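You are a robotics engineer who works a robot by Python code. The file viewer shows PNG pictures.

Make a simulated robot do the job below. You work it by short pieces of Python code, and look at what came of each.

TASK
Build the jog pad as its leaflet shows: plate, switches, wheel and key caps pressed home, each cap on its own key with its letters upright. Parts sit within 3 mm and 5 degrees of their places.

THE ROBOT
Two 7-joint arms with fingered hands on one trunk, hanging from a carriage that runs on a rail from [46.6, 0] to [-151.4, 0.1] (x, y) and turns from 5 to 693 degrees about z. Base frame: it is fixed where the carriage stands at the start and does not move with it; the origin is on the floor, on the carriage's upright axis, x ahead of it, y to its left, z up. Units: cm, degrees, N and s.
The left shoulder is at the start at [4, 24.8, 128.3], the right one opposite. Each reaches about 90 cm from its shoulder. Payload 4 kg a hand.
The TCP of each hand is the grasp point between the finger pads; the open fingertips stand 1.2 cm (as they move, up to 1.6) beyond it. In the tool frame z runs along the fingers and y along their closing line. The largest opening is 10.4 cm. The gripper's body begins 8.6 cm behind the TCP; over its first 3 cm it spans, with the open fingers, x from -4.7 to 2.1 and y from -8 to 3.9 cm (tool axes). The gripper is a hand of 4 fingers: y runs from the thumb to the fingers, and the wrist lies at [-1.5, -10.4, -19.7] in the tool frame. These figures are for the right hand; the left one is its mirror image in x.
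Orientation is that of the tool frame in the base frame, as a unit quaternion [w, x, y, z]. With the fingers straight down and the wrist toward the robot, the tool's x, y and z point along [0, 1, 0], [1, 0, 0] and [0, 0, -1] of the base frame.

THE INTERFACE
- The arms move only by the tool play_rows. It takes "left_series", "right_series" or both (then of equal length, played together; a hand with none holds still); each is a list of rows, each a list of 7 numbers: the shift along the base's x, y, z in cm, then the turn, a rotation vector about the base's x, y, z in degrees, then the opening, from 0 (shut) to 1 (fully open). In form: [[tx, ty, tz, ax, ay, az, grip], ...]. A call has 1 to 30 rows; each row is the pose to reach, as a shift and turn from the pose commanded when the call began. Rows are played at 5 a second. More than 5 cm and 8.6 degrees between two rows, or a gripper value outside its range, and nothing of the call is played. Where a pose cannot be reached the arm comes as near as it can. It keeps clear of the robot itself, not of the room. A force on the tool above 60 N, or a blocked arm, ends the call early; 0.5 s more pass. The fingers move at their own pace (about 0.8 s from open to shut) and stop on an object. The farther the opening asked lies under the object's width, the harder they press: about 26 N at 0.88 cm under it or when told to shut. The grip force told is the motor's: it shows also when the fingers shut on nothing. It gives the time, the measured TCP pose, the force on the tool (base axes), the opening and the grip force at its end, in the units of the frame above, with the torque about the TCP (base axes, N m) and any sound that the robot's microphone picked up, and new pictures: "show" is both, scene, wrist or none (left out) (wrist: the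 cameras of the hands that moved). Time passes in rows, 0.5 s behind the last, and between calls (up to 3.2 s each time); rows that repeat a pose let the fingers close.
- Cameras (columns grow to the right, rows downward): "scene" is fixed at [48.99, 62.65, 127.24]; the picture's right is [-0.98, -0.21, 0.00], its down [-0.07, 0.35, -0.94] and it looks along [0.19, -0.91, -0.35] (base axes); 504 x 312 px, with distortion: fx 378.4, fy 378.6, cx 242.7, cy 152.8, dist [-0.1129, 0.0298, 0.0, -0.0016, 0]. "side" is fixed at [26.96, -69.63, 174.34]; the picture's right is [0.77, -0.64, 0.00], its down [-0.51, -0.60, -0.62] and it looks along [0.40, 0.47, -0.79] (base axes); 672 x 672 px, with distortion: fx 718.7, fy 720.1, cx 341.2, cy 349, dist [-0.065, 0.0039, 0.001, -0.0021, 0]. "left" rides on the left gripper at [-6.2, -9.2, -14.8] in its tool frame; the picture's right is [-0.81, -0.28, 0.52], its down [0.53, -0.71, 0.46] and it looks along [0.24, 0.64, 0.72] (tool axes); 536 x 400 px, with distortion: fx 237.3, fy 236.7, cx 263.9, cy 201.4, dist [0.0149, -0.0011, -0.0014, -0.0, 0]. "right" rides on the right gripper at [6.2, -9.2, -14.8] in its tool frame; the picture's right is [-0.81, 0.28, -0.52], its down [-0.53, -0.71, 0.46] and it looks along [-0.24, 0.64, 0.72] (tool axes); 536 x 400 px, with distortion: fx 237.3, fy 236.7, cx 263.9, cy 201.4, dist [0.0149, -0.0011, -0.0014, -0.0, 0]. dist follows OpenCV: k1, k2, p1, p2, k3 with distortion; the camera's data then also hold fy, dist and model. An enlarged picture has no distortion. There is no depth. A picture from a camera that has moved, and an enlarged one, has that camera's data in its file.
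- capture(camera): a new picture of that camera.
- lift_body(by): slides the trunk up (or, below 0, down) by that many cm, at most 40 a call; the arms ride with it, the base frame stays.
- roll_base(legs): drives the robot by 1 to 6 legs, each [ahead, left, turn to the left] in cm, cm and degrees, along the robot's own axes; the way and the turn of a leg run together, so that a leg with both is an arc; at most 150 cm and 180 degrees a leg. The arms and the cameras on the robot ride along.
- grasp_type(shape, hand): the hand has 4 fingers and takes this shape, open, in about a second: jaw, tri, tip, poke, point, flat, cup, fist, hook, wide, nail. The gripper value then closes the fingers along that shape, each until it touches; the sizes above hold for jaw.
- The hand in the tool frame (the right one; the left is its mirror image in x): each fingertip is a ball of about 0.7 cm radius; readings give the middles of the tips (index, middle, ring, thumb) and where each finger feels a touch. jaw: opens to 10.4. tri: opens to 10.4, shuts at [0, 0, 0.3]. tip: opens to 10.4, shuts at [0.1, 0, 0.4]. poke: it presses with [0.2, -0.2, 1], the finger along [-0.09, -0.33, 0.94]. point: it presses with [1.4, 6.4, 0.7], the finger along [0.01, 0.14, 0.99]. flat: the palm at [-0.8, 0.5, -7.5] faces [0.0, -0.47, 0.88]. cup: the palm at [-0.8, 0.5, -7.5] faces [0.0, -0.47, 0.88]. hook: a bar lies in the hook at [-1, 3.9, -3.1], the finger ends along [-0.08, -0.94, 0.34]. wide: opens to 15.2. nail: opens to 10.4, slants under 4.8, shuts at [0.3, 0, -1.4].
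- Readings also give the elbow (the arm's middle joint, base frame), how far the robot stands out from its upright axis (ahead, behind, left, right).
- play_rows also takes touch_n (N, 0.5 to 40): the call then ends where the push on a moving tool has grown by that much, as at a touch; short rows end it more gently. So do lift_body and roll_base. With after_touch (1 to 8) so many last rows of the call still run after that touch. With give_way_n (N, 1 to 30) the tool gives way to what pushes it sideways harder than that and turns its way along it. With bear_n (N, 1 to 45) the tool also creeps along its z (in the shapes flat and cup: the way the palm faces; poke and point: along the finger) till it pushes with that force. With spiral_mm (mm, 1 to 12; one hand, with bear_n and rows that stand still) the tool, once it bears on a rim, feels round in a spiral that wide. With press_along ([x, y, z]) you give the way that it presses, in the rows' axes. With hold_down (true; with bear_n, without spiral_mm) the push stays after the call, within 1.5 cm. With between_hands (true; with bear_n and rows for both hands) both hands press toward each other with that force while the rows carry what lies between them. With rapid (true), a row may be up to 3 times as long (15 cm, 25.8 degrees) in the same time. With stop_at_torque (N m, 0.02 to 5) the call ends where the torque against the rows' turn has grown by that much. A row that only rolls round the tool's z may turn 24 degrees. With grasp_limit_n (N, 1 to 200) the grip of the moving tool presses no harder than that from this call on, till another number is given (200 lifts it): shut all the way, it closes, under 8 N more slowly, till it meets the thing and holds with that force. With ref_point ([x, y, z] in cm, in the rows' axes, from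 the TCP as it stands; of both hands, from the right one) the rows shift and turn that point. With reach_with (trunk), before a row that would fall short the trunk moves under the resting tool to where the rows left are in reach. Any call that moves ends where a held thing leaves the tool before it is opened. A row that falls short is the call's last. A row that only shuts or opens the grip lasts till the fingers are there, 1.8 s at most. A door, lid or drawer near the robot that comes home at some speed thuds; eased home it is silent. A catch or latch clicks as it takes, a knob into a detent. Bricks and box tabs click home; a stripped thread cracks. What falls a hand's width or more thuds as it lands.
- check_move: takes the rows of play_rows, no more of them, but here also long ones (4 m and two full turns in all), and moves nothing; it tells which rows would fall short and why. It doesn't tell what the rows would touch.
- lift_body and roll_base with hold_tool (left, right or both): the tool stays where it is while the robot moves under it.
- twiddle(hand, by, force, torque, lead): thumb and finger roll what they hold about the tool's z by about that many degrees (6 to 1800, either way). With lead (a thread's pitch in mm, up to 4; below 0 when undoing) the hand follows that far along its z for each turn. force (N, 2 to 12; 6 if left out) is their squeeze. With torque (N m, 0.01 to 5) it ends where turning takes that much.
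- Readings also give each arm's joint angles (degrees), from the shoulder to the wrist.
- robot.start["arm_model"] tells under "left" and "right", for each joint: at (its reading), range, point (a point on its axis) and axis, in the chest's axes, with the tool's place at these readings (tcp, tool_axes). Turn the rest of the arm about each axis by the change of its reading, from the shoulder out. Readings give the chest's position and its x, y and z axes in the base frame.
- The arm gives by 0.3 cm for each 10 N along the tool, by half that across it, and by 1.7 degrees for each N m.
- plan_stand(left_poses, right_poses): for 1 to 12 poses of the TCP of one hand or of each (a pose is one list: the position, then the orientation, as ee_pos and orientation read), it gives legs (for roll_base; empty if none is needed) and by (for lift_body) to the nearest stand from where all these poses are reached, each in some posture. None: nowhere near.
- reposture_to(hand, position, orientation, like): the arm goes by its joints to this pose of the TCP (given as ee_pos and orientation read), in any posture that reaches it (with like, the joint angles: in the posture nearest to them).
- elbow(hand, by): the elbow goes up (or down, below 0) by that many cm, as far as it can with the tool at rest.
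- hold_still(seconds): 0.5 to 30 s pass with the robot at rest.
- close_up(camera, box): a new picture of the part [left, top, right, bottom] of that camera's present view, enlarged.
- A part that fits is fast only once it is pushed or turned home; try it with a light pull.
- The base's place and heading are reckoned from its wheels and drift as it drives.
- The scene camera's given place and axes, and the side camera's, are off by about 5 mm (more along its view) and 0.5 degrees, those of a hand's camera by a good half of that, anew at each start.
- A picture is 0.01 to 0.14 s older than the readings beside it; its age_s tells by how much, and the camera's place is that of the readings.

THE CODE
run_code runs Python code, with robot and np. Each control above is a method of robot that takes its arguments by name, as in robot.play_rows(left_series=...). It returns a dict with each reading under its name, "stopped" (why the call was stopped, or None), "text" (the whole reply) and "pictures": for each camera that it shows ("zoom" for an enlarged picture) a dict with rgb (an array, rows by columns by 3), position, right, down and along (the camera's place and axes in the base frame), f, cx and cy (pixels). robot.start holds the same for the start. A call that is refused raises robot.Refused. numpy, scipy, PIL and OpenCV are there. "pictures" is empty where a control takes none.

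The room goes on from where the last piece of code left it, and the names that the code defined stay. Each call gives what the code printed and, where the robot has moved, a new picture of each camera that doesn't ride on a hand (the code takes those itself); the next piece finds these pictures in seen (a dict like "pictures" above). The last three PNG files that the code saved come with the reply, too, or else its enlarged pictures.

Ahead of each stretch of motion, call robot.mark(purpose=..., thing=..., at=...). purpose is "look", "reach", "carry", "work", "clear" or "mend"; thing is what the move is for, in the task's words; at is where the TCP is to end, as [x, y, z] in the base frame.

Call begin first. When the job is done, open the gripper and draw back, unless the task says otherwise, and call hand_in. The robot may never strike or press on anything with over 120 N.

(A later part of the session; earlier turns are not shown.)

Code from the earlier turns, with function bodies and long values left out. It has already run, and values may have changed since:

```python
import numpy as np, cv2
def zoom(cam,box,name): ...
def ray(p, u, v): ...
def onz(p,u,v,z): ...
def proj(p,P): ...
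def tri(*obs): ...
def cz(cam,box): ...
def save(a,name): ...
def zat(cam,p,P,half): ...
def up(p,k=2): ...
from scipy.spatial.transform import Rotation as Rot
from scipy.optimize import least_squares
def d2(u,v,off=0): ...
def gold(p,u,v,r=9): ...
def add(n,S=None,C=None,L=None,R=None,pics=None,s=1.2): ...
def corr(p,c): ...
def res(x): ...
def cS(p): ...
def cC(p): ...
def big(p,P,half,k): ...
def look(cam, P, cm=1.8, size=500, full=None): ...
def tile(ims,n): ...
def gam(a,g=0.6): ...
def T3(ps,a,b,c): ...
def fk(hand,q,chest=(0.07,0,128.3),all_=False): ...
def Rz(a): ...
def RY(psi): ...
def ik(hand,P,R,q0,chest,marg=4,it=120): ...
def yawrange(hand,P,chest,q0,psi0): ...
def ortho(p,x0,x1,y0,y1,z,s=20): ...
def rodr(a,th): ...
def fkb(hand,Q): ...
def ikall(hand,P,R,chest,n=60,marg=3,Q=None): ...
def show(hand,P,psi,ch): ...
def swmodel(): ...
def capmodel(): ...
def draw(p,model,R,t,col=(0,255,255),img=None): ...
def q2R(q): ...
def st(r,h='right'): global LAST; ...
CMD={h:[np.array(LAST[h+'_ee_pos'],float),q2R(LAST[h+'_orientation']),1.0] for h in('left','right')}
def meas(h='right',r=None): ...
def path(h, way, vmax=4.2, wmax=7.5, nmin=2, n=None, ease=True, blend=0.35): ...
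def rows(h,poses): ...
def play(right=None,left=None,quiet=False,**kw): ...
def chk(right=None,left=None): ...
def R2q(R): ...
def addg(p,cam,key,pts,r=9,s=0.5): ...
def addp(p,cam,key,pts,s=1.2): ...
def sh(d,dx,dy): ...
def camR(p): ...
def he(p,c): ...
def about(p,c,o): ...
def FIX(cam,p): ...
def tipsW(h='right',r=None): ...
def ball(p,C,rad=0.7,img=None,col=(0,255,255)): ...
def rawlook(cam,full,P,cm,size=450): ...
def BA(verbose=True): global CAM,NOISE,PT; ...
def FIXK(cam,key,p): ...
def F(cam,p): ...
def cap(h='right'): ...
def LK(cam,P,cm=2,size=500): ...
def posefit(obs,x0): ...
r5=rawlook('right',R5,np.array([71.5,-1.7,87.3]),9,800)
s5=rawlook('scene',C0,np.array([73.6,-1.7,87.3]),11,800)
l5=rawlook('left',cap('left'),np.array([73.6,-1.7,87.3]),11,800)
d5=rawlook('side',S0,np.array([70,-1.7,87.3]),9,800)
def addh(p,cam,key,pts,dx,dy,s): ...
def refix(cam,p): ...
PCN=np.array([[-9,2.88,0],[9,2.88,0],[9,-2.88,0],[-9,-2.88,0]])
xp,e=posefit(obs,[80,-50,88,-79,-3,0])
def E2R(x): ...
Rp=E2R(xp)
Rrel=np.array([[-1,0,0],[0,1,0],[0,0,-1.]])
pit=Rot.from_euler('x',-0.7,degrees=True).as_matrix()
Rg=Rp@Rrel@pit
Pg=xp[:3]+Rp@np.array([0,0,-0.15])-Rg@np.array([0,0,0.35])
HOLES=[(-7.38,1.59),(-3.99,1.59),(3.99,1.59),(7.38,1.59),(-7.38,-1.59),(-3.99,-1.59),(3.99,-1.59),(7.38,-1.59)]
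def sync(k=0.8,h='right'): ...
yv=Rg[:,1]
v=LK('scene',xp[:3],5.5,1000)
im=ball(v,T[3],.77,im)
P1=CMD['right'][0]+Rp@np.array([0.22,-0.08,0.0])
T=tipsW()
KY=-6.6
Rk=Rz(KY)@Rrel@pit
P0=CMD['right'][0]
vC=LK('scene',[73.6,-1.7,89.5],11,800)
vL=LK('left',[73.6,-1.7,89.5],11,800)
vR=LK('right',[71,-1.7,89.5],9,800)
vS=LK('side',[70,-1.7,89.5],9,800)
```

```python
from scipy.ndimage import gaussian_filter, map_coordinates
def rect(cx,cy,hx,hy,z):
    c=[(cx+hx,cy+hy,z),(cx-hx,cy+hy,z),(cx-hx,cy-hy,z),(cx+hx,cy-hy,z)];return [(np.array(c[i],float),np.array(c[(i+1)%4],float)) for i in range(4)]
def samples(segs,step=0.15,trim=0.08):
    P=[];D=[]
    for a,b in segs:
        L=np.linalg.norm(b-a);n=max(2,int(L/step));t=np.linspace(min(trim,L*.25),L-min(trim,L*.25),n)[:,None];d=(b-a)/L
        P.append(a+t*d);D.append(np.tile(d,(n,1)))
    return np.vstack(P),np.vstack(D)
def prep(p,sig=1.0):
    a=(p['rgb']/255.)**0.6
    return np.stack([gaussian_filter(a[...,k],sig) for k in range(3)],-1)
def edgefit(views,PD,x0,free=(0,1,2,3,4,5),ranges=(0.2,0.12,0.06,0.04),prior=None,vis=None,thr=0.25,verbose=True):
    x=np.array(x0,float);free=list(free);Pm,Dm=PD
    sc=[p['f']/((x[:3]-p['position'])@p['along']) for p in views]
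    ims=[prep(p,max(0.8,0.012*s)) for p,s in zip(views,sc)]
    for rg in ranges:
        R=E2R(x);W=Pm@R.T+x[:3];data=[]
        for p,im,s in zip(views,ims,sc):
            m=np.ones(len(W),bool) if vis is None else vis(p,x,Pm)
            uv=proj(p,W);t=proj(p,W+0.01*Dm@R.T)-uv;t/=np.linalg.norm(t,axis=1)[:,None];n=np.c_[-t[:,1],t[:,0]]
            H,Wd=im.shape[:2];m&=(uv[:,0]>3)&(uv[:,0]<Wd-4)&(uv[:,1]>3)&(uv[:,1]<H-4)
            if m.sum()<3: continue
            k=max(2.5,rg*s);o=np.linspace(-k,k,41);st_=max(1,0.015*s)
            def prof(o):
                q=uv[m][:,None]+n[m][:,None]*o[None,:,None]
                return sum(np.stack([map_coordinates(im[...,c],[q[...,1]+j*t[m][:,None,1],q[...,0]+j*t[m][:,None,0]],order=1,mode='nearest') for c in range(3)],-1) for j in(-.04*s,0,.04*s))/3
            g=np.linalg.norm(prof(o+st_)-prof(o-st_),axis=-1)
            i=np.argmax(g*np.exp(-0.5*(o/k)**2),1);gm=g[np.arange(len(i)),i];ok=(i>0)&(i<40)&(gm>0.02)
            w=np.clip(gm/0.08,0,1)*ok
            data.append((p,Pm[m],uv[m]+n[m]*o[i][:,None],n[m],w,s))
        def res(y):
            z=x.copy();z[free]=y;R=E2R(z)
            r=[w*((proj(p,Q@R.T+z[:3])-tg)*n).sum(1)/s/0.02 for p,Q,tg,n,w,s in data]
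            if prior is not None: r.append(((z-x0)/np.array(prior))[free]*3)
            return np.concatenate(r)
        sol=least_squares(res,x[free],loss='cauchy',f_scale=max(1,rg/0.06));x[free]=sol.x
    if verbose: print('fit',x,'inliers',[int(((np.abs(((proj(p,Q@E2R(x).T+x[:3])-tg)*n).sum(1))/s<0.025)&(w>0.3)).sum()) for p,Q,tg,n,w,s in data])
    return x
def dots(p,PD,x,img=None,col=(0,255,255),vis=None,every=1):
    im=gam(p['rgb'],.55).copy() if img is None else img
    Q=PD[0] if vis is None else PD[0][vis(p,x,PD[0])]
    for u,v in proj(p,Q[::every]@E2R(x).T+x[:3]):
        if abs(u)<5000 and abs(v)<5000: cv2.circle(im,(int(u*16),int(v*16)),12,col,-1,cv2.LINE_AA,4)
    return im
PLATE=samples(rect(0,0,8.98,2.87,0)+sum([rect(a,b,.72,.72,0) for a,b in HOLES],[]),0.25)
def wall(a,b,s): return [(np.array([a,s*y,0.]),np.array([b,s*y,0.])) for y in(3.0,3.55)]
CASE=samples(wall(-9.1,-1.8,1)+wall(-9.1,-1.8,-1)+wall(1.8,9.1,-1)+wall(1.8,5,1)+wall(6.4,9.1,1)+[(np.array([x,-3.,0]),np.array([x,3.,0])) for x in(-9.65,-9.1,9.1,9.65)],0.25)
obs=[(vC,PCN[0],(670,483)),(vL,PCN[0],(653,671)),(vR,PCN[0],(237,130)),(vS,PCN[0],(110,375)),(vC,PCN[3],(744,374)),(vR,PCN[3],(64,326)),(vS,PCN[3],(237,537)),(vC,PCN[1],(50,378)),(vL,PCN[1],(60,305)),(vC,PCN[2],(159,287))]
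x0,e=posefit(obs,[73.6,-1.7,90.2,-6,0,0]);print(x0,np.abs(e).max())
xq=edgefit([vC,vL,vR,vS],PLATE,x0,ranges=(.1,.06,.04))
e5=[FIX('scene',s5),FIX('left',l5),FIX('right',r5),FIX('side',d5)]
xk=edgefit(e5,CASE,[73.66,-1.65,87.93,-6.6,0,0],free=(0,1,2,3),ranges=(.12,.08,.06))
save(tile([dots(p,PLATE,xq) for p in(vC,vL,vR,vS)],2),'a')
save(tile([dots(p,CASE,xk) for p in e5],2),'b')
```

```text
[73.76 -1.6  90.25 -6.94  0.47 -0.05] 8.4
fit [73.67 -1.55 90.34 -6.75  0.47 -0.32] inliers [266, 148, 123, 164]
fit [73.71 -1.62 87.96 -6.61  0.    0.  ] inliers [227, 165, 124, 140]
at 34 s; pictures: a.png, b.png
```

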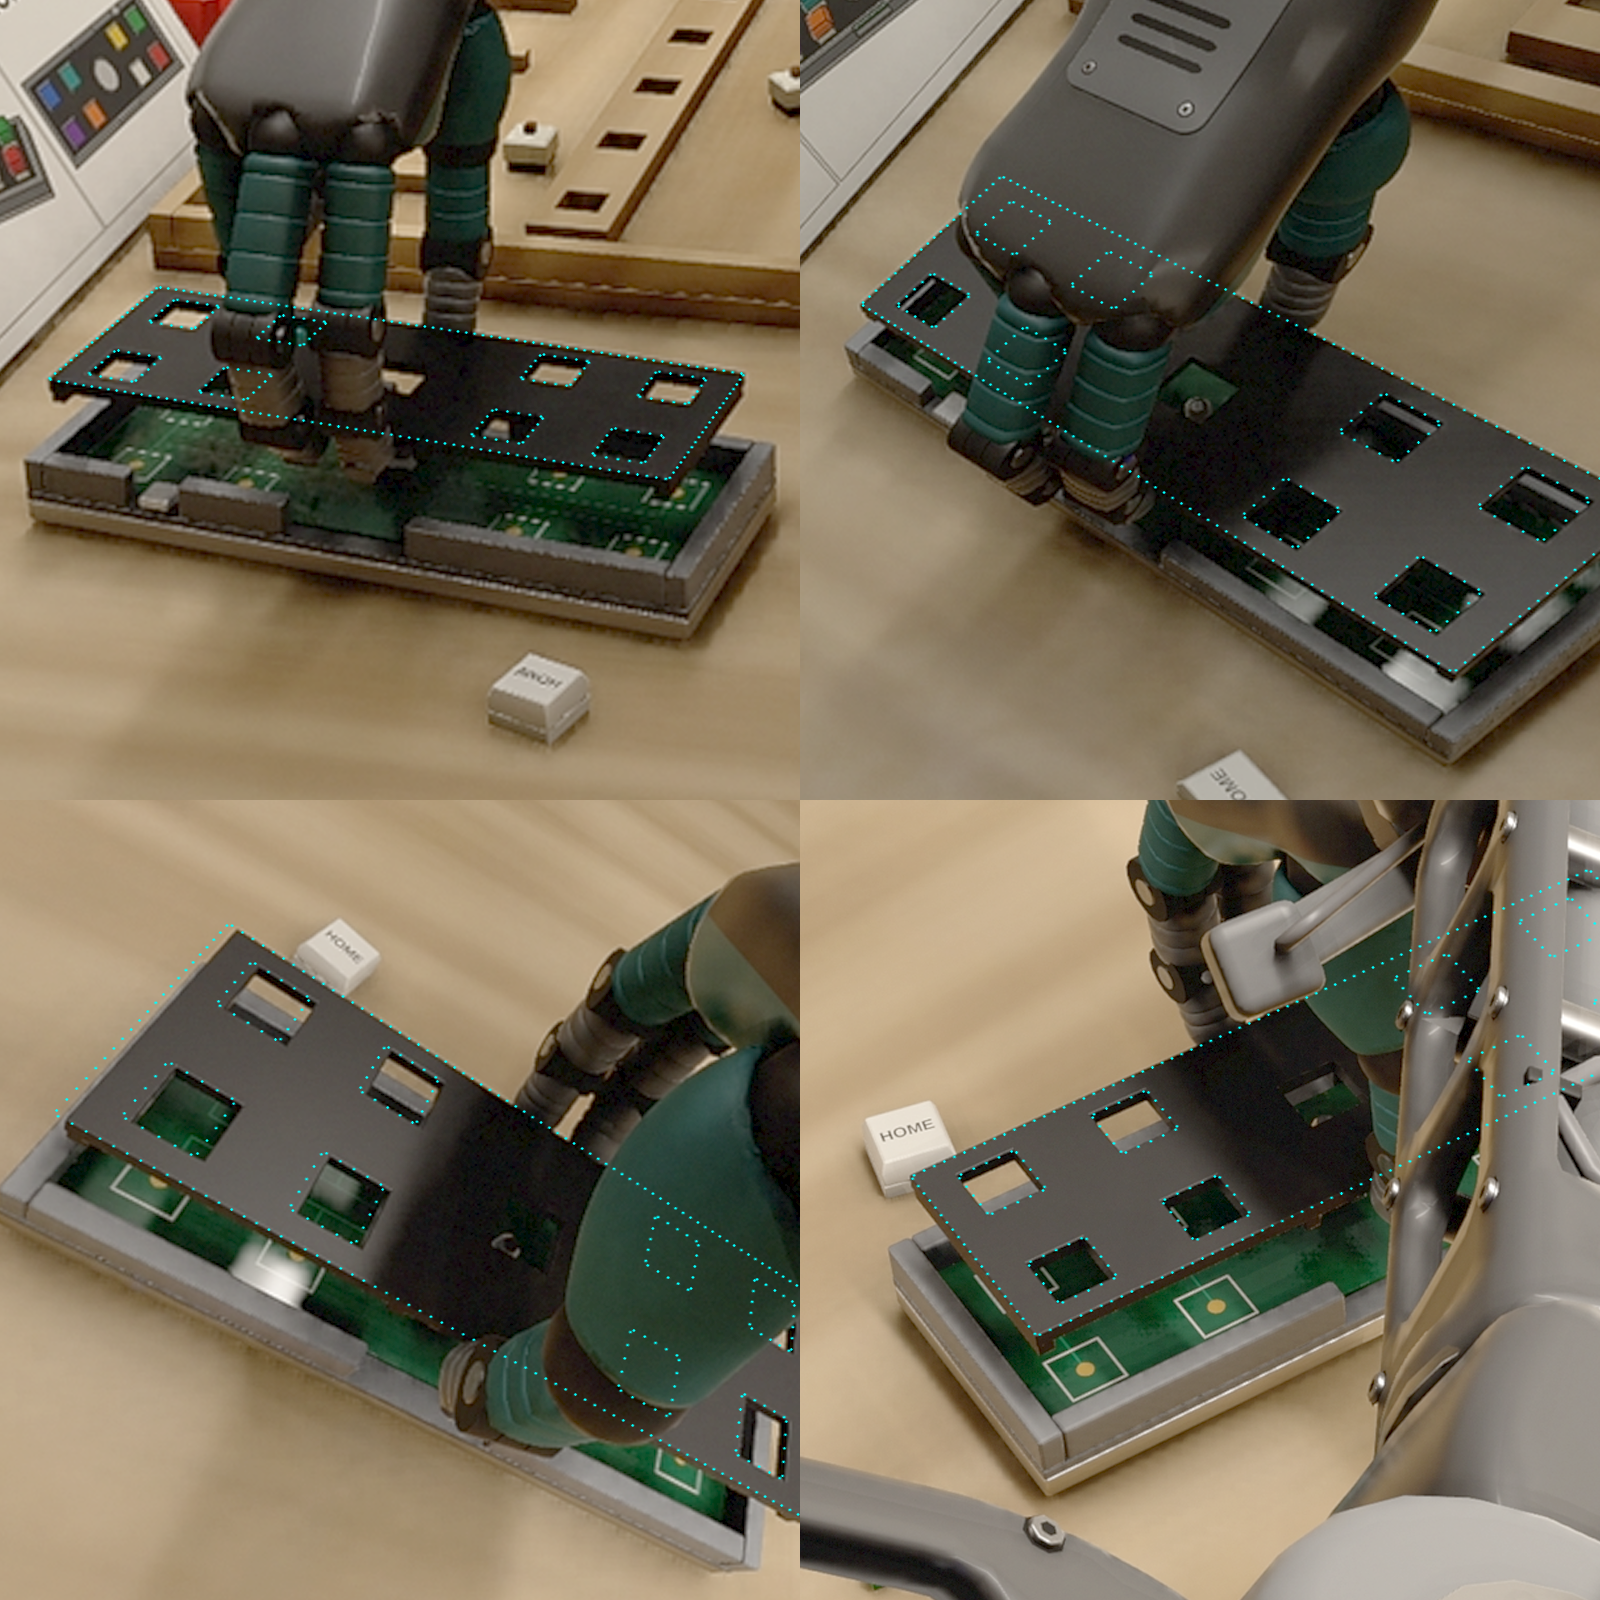

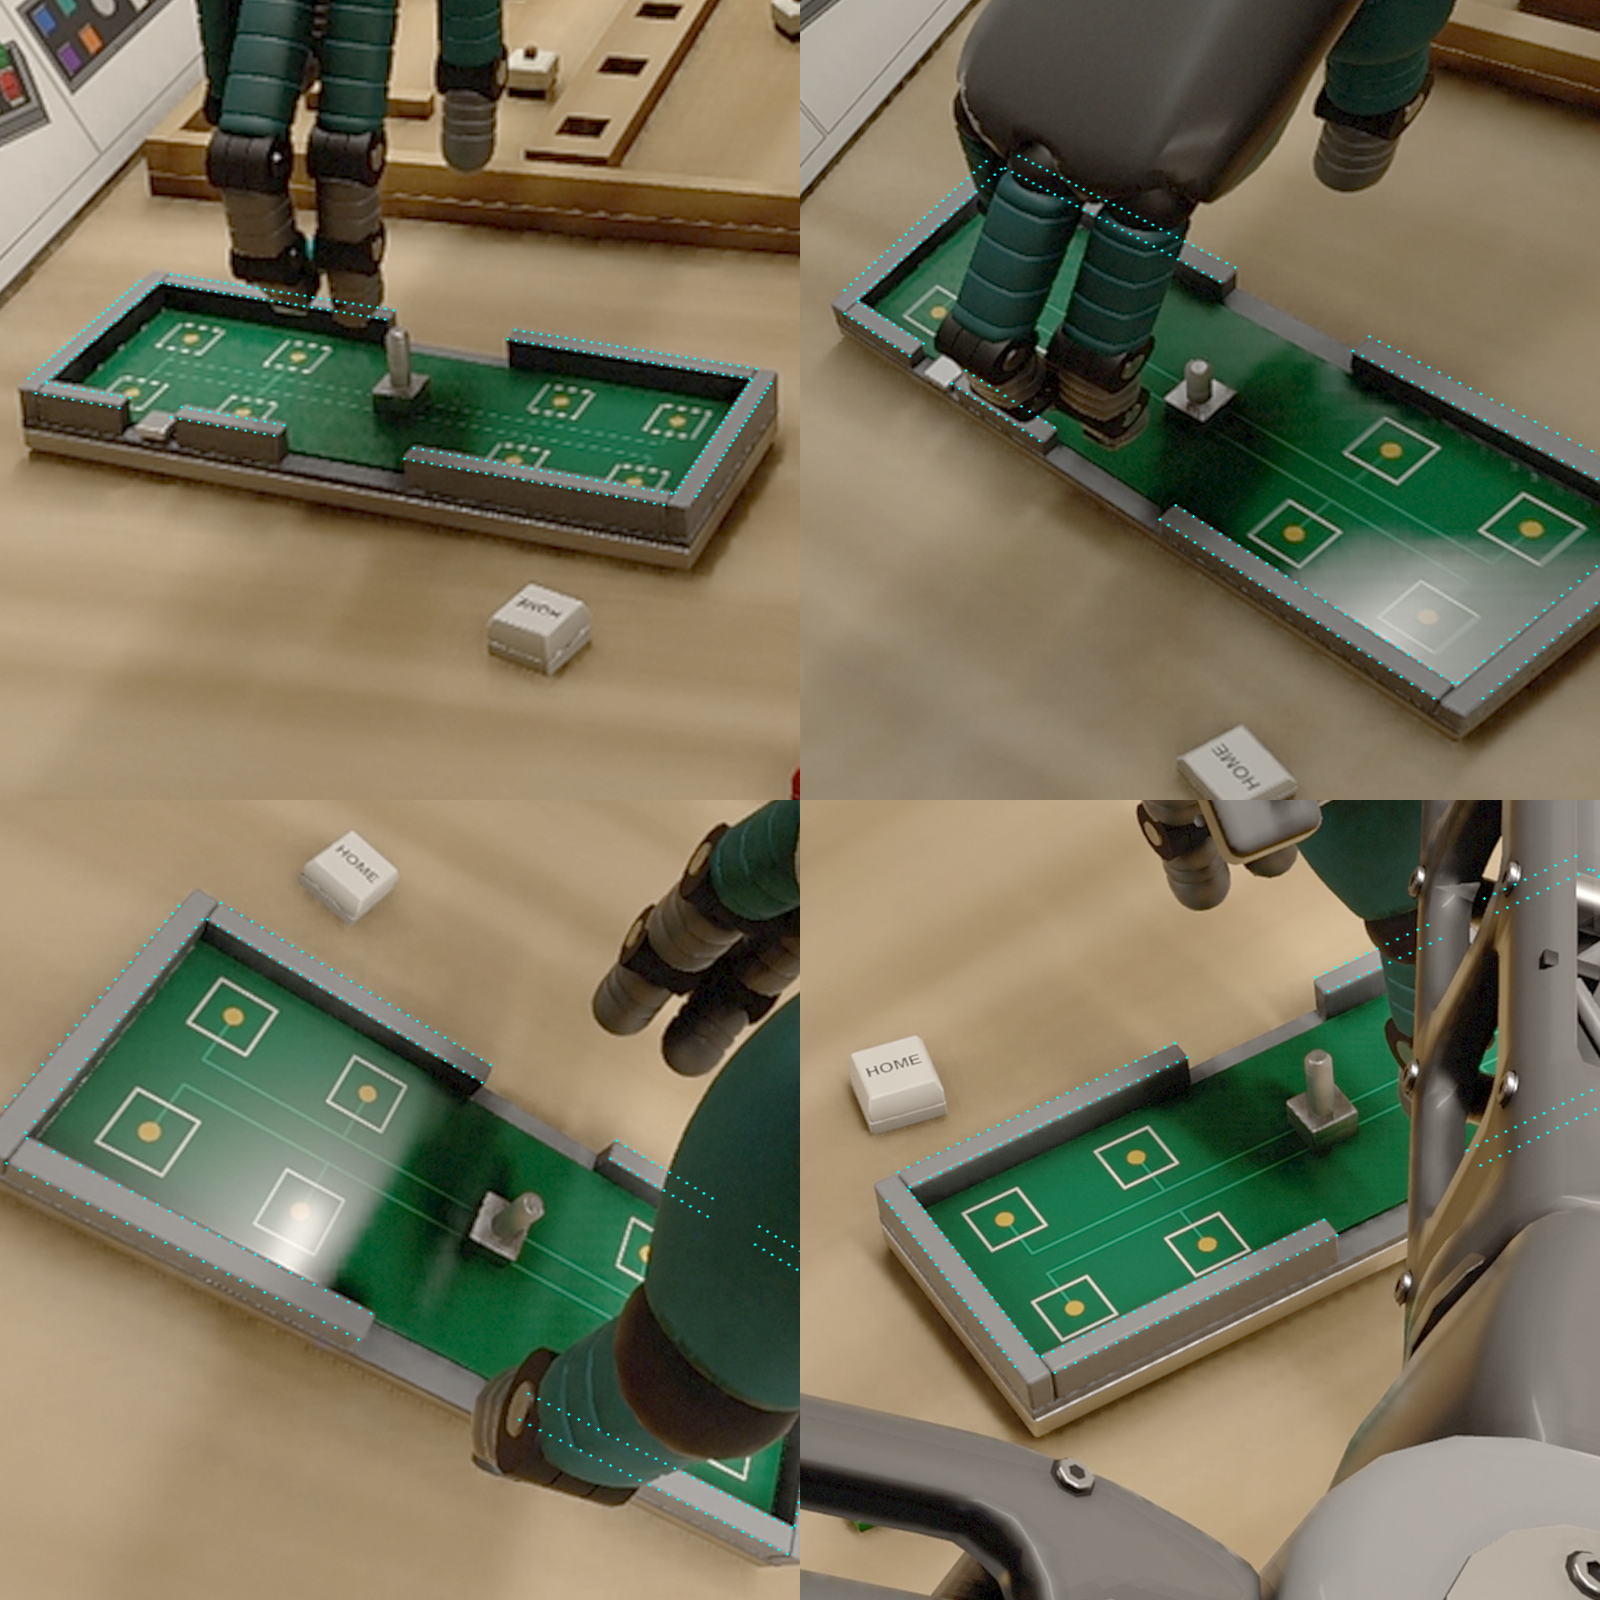

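```python
def correct(x,tgt,h='right'):
    # hand pose that takes the held part from pose x to pose tgt
    P0,R0,g=CMD[h];dR=E2R(tgt)@E2R(x).T
    return np.array(tgt[:3])+dR@(P0-x[:3]),dR@R0
Pt,Rt=correct(xq,np.array([73.70,-1.62,87.85,-6.61,0,0]));print(Pt)
r=play([(Pt+[0,0,z],Rt,0.0) for z in(2.1,1.5,1.0,0.7,0.45,0.2,0.0,-0.1)],touch_n=3)
def four(z,show=True):
    v=[LK('scene',[73.6,-1.7,z],11,800),LK('left',[73.6,-1.7,z],11,800),LK('right',[71,-1.7,z],9,800),LK('side',[70,-1.7,z],9,800)]
    if show: save(gam(tile(v,2),.55),'a')
    return v
v4=four(88)
x0=np.array([73.70,-1.62,meas()[0][2]-0.14,-6.61,0,0])
xq2=edgefit([v4[0],v4[1],v4[3]],PLATE,x0,ranges=(.15,.1,.06,.04))
```

```text
[73.65 -1.77 88.  ]
t=36.2 stop=stopped in row 8 (right hand): the force on the tool changed by as much as was asked; the commanded pose now lies on the row's line, as far along as the tool got right P=[73.66 -1.54 88.19] ypr=[83.47 -1.06 -0.4 ] F=[-0.5, 0.0, 1.9] M=[0.01, 0.05, 0.01] w=5.34 gf=7.5
    right_touch: [[0.94, 2.92, 0.34], [-0.88, 2.88, 0.4], -, [-0.04, -2.91, 0.29]]
    right joints allow a turn about the tool's z of: [170.0, -80.0]
    stopped in row 8 (right hand): the force on the tool changed by as much as was asked; the commanded pose now lies on the row's line, as far along as the tool got
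    meas-cmd [0.01 0.23 0.29] [ 0.04  0.07 -0.08] tips [[0.89, 3.35, 0.4], [-0.89, 3.39, 0.44], [-2.55, -0.41, -6.46], [-0.03, -3.38, 0.34]] q [47.5, 26.3, -71.9, 76.8, 81.4, -49.5, -47.8]
fit [73.65 -1.65 88.01 -5.64 -0.46 -1.47] inliers [155, 164, 83]
at 36 s; pictures: scene, side, a.png
```

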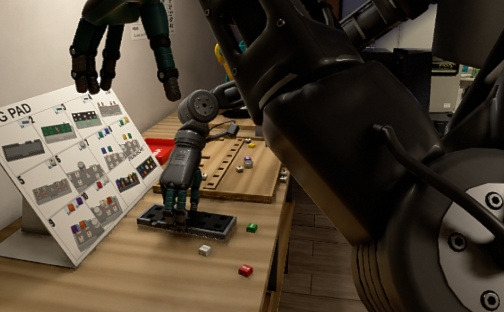

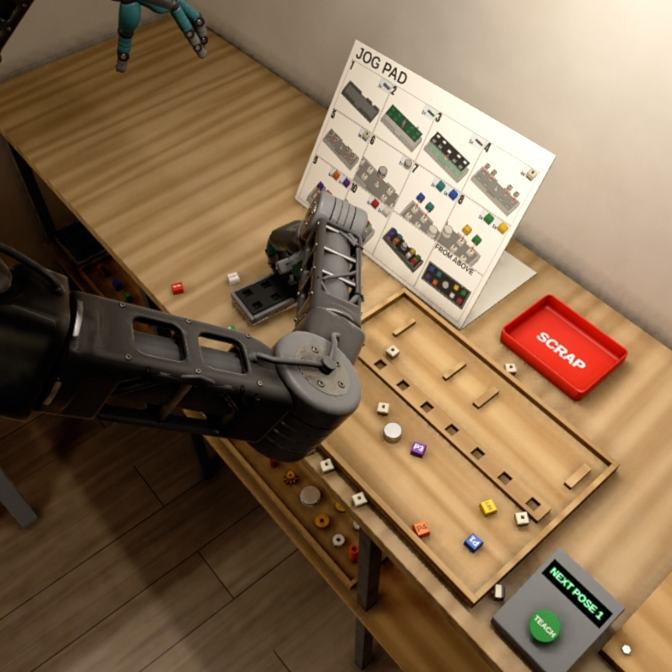

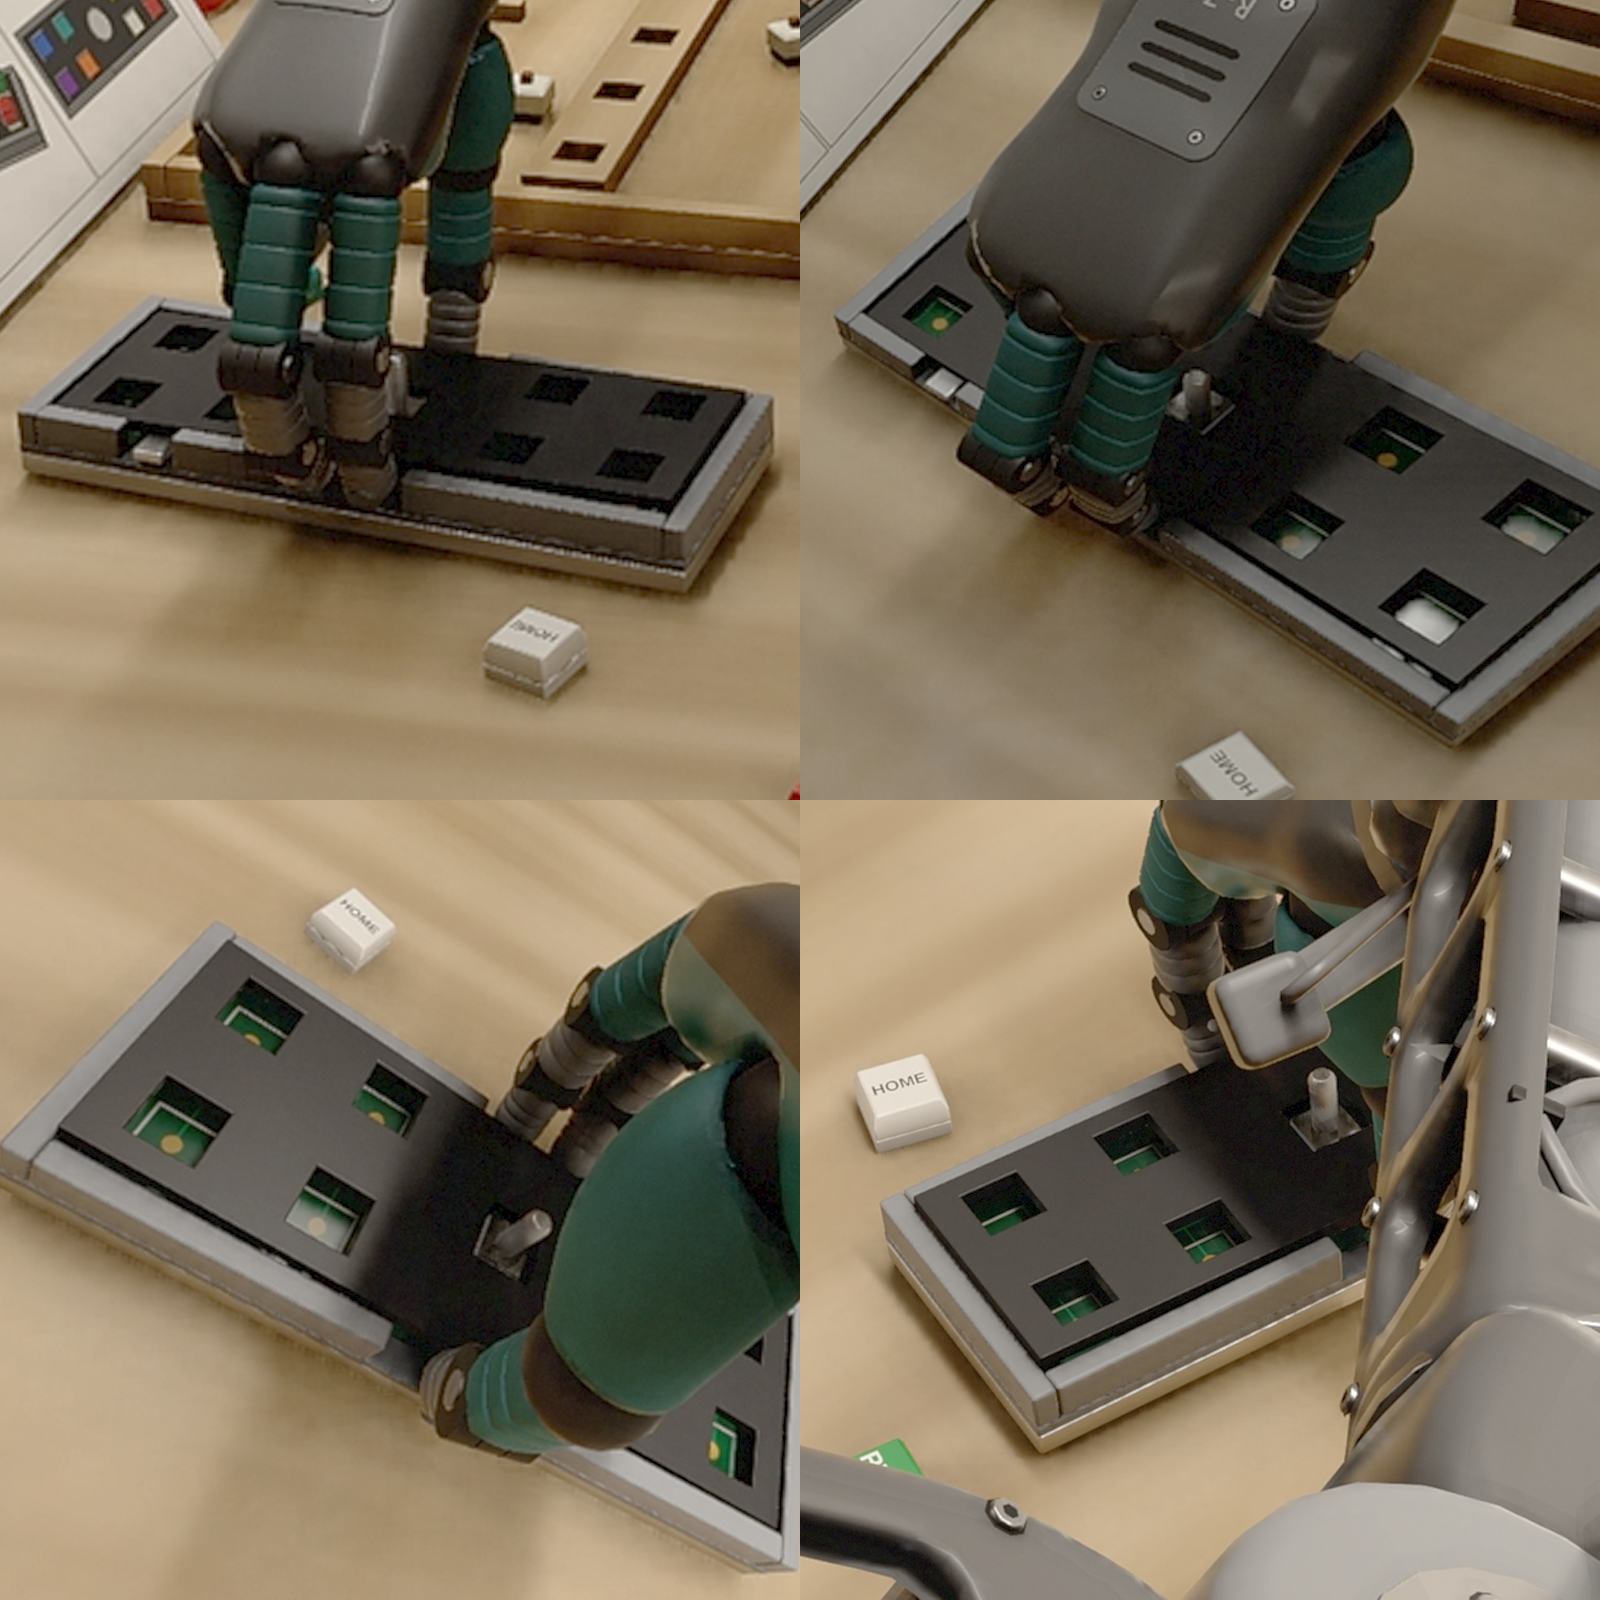

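```python
vC,vL,vR,vS=v4
obs=[(vC,PCN[0],(672,502)),(vL,PCN[0],(650,683)),(vS,PCN[0],(115,388)),(vC,PCN[3],(745,393)),(vS,PCN[3],(241,555)),(vC,PCN[1],(53,407)),(vL,PCN[1],(64,315)),(vC,PCN[2],(160,309))]
x0,e=posefit(obs,[73.6,-1.7,88.2,-6,0,0]);print(x0,np.abs(e).max())
xq2=edgefit([vC,vL,vS],PLATE,x0,ranges=(.08,.06,.04))
print((PCN@E2R(xq2).T+xq2[:3]-[xk[0],xk[1],0])@Rz(xk[3]))
ends=[LK(c,[65,-0.7,88],4,600) for c in('scene','left','right')]+[LK('side',[65,-0.7,88],4,600)]+[LK(c,[82,-2.6,88],4,600) for c in('scene','left')]
save(gam(tile(ends,3),.5),'a')
```

```text
[73.65 -1.58 88.16 -6.86  1.61  0.07] 4.2
fit [73.6  -1.58 88.17 -6.3   1.37 -0.09] inliers [241, 135, 167]
[[-9.12  2.86 88.38]
 [ 8.87  2.96 87.95]
 [ 8.9  -2.8  87.96]
 [-9.09 -2.9  88.39]]
at 36 s; pictures: a.png
```

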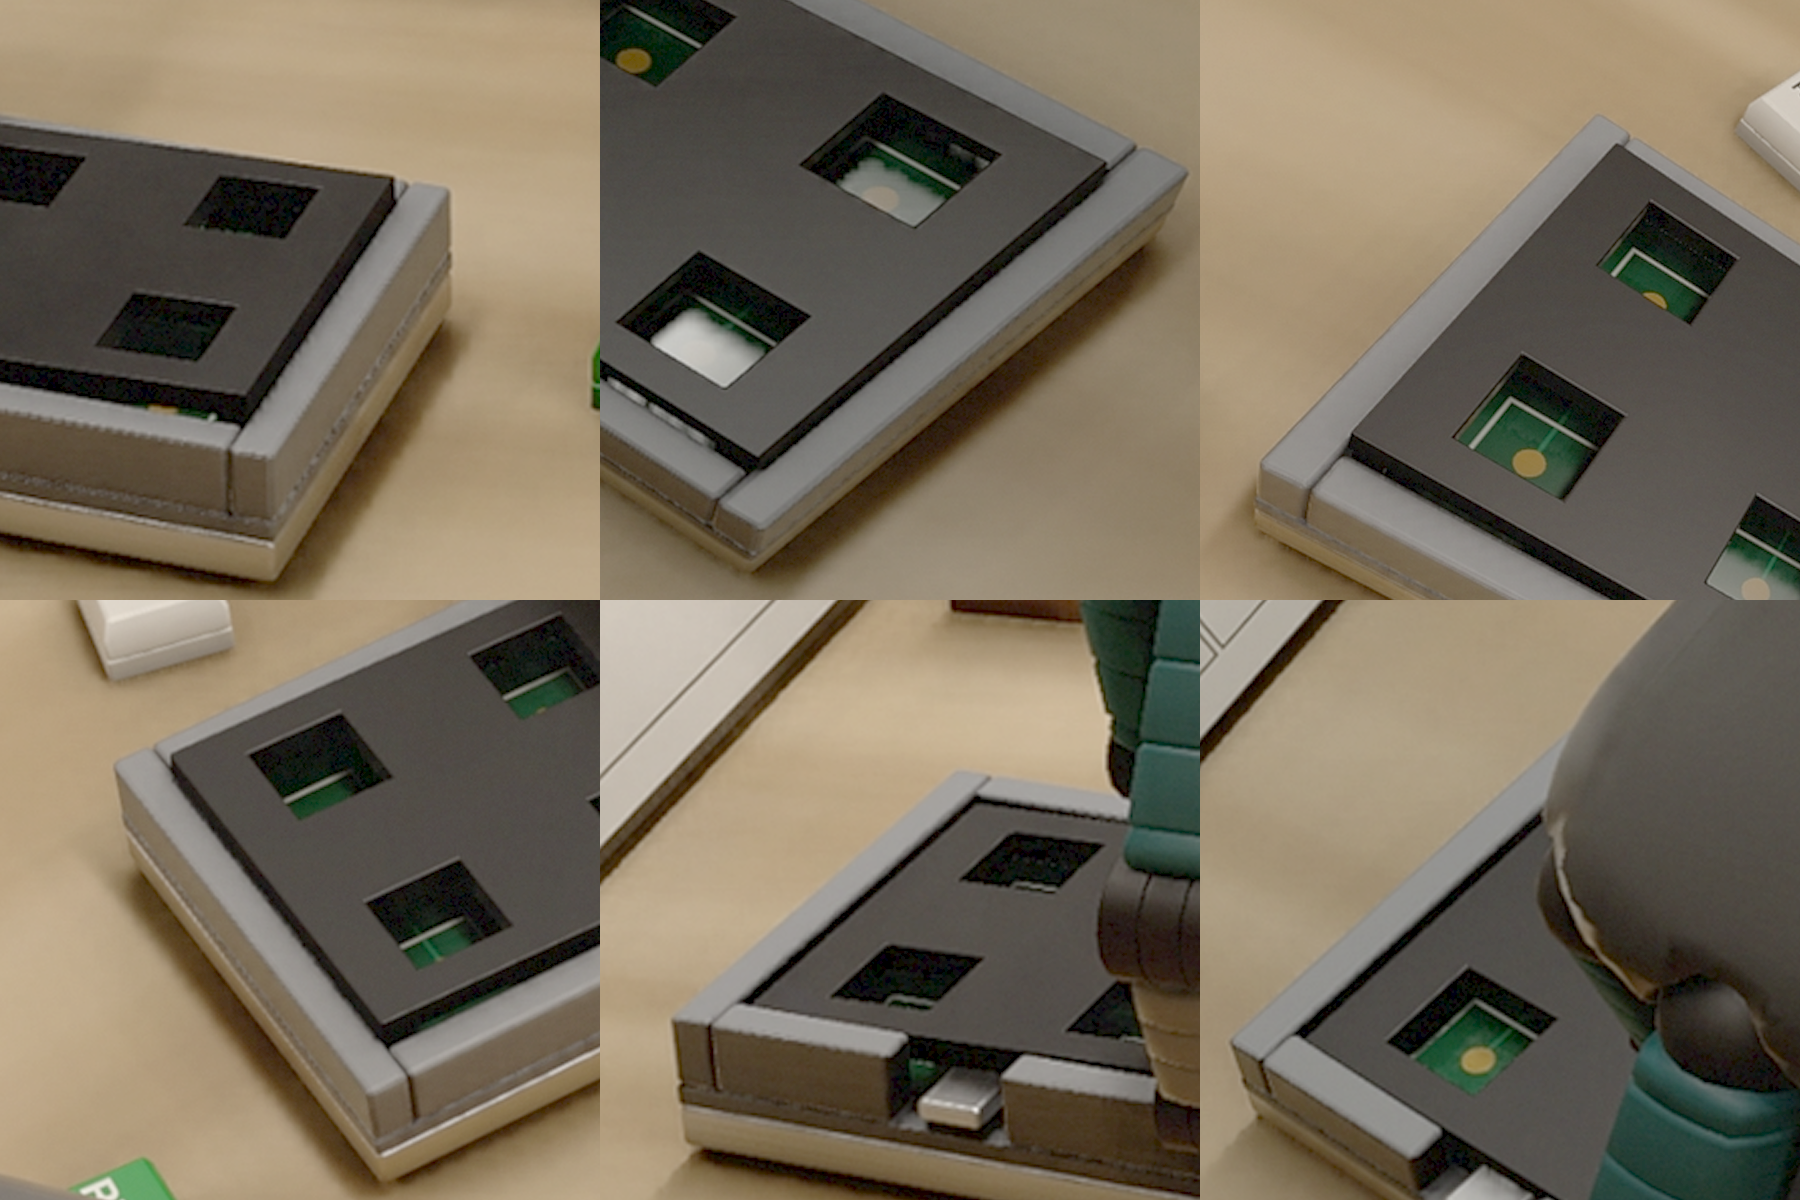

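```python
Pt,Rt=correct(xq2,np.array([73.73,-1.62,88.14,-6.55,0.2,0]))
r=play([(Pt,Rt,0.0),(Pt,Rt,0.0)])
Rv=RY(83.4)
Pc=np.array([73.66,-1.62,0])
r=play([(Pt,Rt,0.55),(Pt+[0,0,0.1],Rt,0.61),(Pt+[0,0,0.9],Rt,0.61),(Pc+[0,0,89.7],Rv,0.5),(Pc+[0,0,89.7],Rv,0.34),(Pc+[0,0,89.5],Rv,0.28)])
v4=four(88)
xq2=edgefit([v4[0],v4[1],v4[3]],PLATE,[73.7,-1.62,87.92,-6.6,0,0],ranges=(.12,.08,.06,.04))
print((PCN@E2R(xq2).T+xq2[:3]-[xk[0],xk[1],0])@Rz(xk[3]))
```

```text
t=36.6 stop=None right P=[73.63 -1.71 88.28] ypr=[82.91 -1.35 -1.41] F=[-0.3, -0.2, 0.3] M=[-0.01, 0.0, 0.05] w=5.37 gf=6.9
    right_touch: [[0.79, 2.91, 0.35], [-0.85, 2.89, 0.48], -, [-0.02, -2.91, 0.35]]
    right joints allow a turn about the tool's z of: [170.0, -90.0]
    meas-cmd [-0.16 -0.13  0.12] [ 0.22  0.14 -0.33] tips [[0.89, 3.35, 0.4], [-0.94, 3.58, 0.47], [-2.55, -0.41, -6.46], [-0.03, -3.38, 0.34]] q [47.2, 26.9, -72.0, 77.7, 80.4, -48.3, -47.2]
t=39.4 stop=None right P=[73.6  -1.79 89.54] ypr=[82.89 -0.11  0.12] F=[-0.2, 1.0, 0.2] M=[0.0, -0.01, 0.02] w=3.16 gf=1.5
    right joints allow a turn about the tool's z of: [180.0, -80.0]
    meas-cmd [-0.06 -0.17  0.04] [ 0.12  0.11 -0.51] tips [[0.93, 2.18, 0.39], [-0.85, 2.17, 0.52], [-2.54, -0.66, -5.66], [-0.07, -1.99, 0.29]] q [48.6, 26.9, -71.9, 78.6, 80.5, -51.2, -44.9]
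fit [73.66 -1.63 87.95 -6.39 -0.32  0.01] inliers [208, 136, 147]
[[-9.06  2.83 87.9 ]
 [ 8.94  2.9  88.  ]
 [ 8.97 -2.86 88.  ]
 [-9.03 -2.93 87.9 ]]
at 39 s; pictures: scene, side, a.png
```

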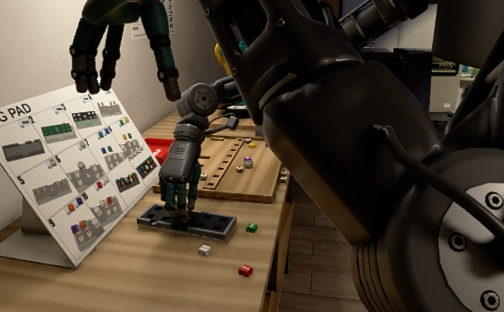

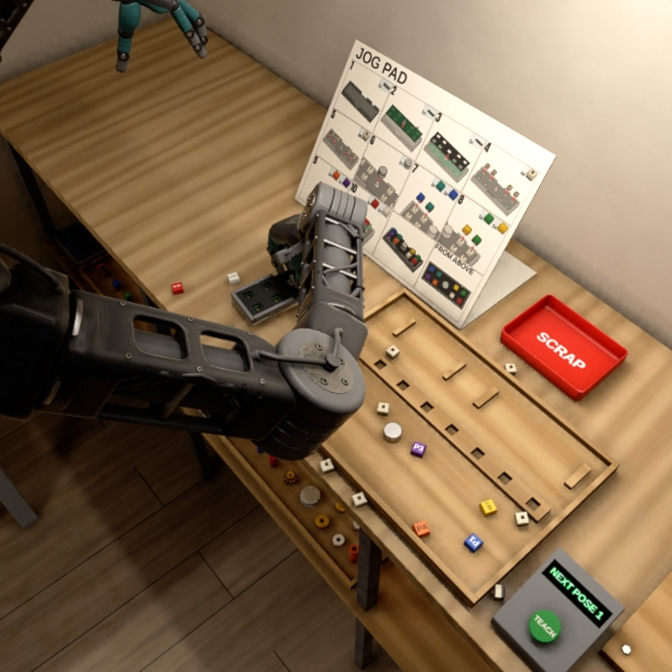

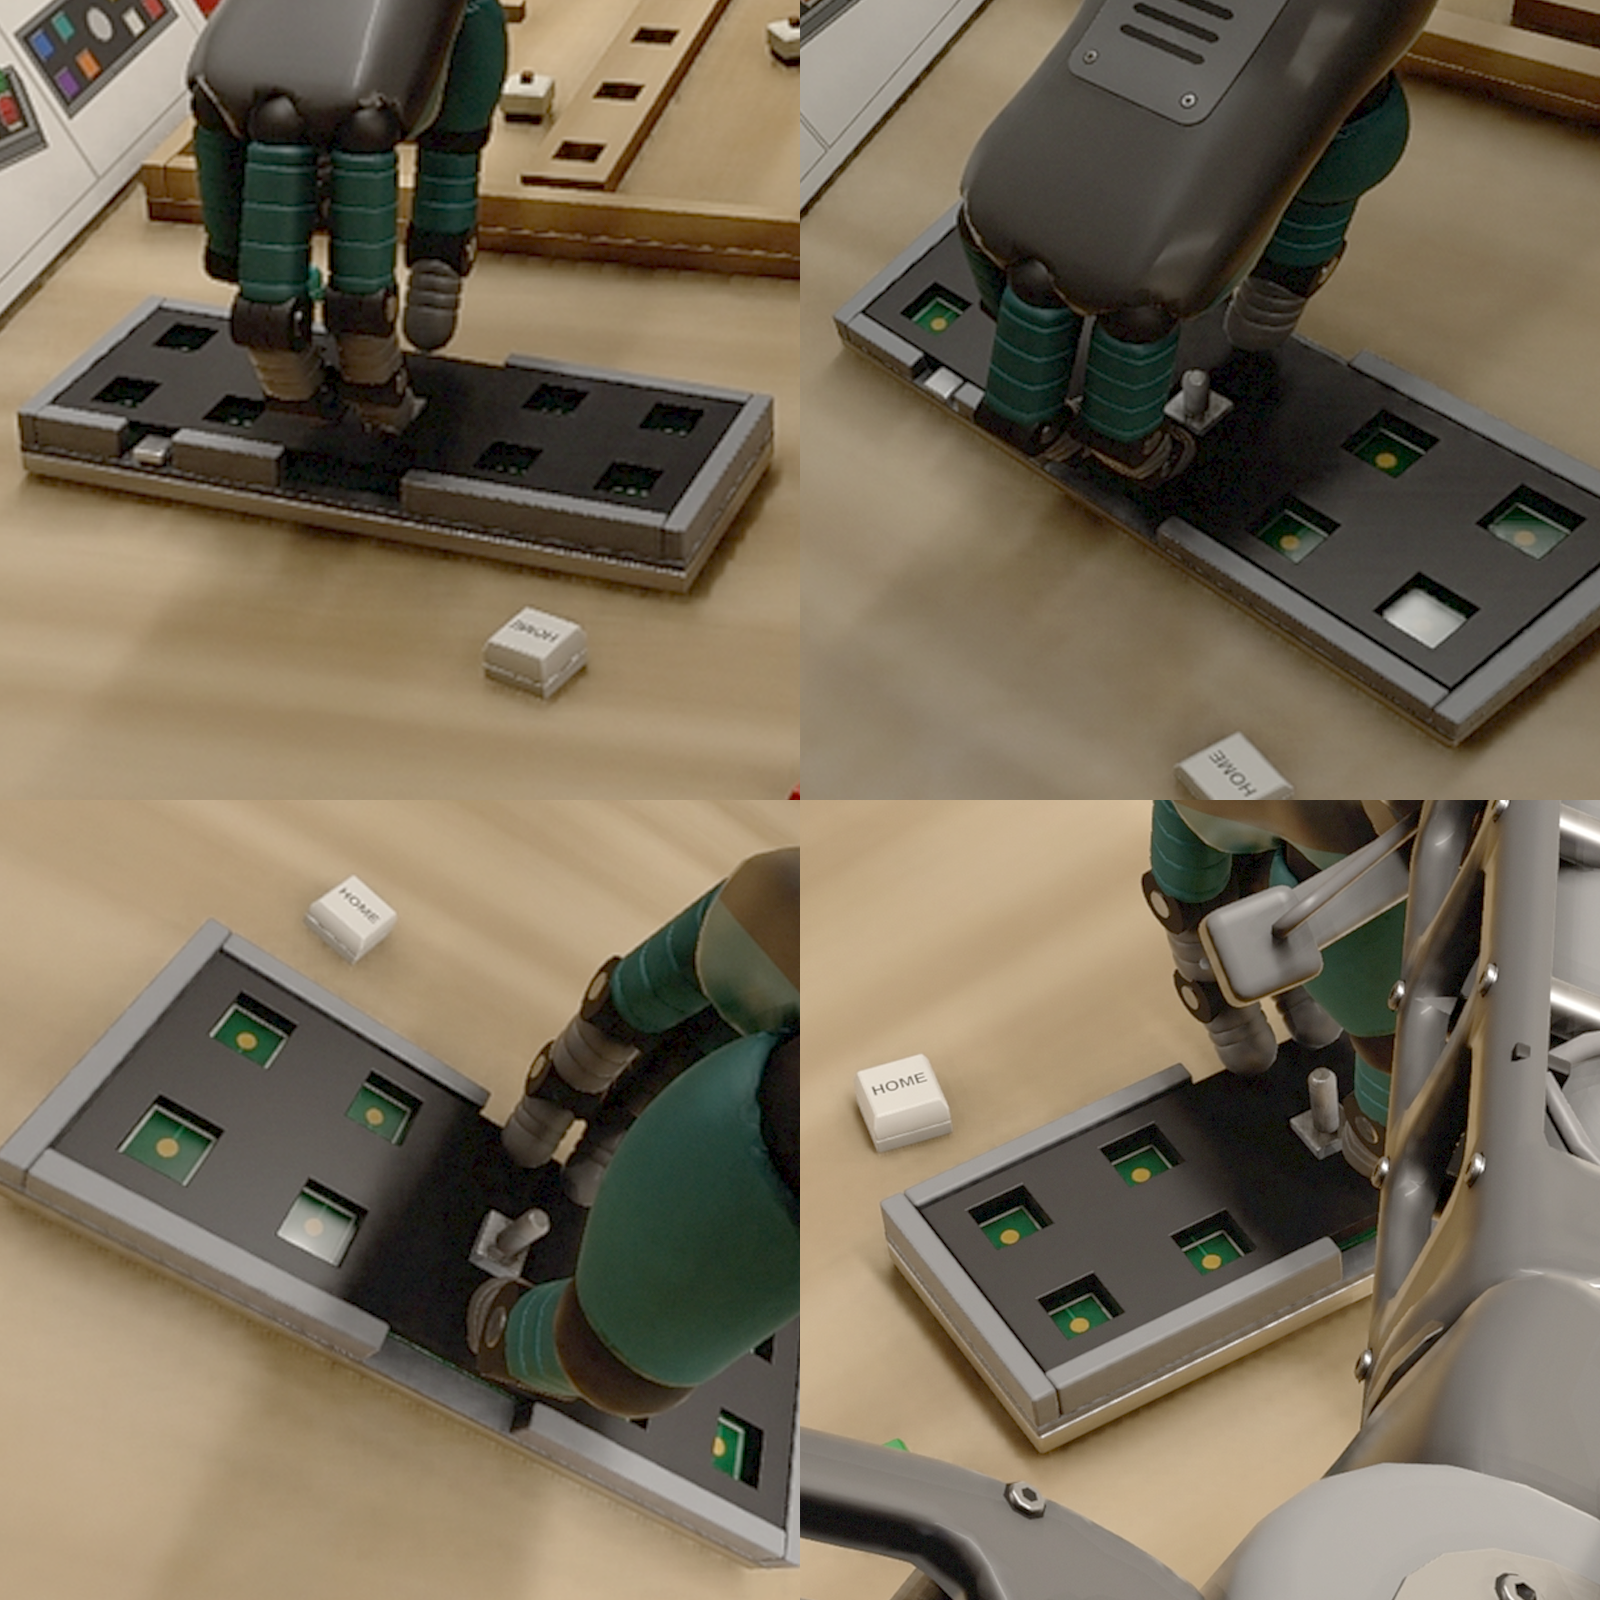

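```python
robot.mark(purpose='work',thing='plate',at=[73.66,-1.62,88.8])
P0,R0_,g=CMD['right'];P0=P0+[0.04,0.12,0]
r=play([(P0+[0,0,-z],R0_,g) for z in(0.3,0.55,0.8,1.05,1.3,1.55,1.8)],touch_n=22)
print(r['text'])
v4=four(88)
xq2=edgefit([v4[0],v4[1],v4[3]],PLATE,[73.7,-1.62,87.88,-6.6,0,0],ranges=(.12,.08,.06,.04))
print((PCN@E2R(xq2).T+xq2[:3]-[xk[0],xk[1],0])@Rz(xk[3]))
```

```text
t=41.3 stop=stopped in row 7 (right hand): the force on the tool changed by as much as was asked; the commanded pose now lies on the row's line, as far along as the tool got right P=[73.61 -1.44 89.16] ypr=[82.89  0.01  0.11] F=[0.6, -0.1, 0.1] M=[0.0, 0.0, -0.02] w=2.58 gf=6.1
    right joints allow a turn about the tool's z of: [180.0, -80.0]
    heard: snap
    stopped in row 7 (right hand): the force on the tool changed by as much as was asked; the commanded pose now lies on the row's line, as far along as the tool got
    meas-cmd [-0.09  0.06  1.46] [ 0.01  0.11 -0.51] tips [[0.84, 1.73, 0.33], [-0.93, 1.71, 0.35], [-2.47, -0.71, -5.95], [0.07, -1.43, 0.08]] q [48.3, 26.0, -71.7, 77.5, 80.2, -51.1, -45.2]
time: 41.3
left_ee_pos: [70.03, 22.2, 119.11]
left_orientation: [-0.001, 0.818, 0.575, 0.003]
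left_contact_force: [-0.5, -0.4, -0.6]
left_moment: [-0.01, -0.02, 0.04]
left_width: 10.34
left_gripper_force: 0.0
left_shape: jaw
left_fingertips: [[-0.56, 5.84, 0.29], [1.1, 5.88, 0.43], [2.84, 6.03, -0.05], [0.03, -5.95, 0.19]]
left_joint angles: [29.6, 37.5, -13.7, 128.3, 46.3, -100.8, 19.3]
left_elbow: [40.94, 44.08, 114.78]
right_ee_pos: [73.61, -1.44, 89.16]
right_orientation: [-0.001, 0.062, 0.998, 0.0]
right_contact_force: [0.6, -0.1, 0.1]
right_moment: [0.0, 0.0, -0.02]
right_width: 2.58
right_gripper_force: 6.1
right_shape: tri
right_fingertips: [[0.84, 1.73, 0.33], [-0.93, 1.71, 0.35], [-2.47, -0.71, -5.95], [0.07, -1.43, 0.08]]
right_joint angles: [48.3, 26.0, -71.7, 77.5, 80.2, -51.1, -45.2]
right_elbow: [49.29, -36.39, 116.73]
right joints allow a turn about the tool's z of: [180.0, -80.0]
trunk travel left (down, up): [-48.4, 27.9]
robot x, y, heading: [21.61, 0.07, 0.3]
stands out: [57.8, 9.4, 51.9, 44.4]
chest position: [21.85, 0.05, 136.1]
chest axes: [[1.0, 0.0065, 0.0001], [-0.0065, 1.0, 0.0], [-0.0001, 0.0, 1.0]]
heard: snap
stopped in row 7 (right hand): the force on the tool changed by as much as was asked; the commanded pose now lies on the row's line, as far along as the tool got
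fit [73.66 -1.59 87.96 -6.32 -0.34  0.27] inliers [220, 161, 114]
[[-9.07  2.86 87.92]
 [ 8.93  2.95 88.03]
 [ 8.96 -2.81 88.  ]
 [-9.04 -2.9  87.89]]
at 41 s; pictures: scene, side, a.png
```

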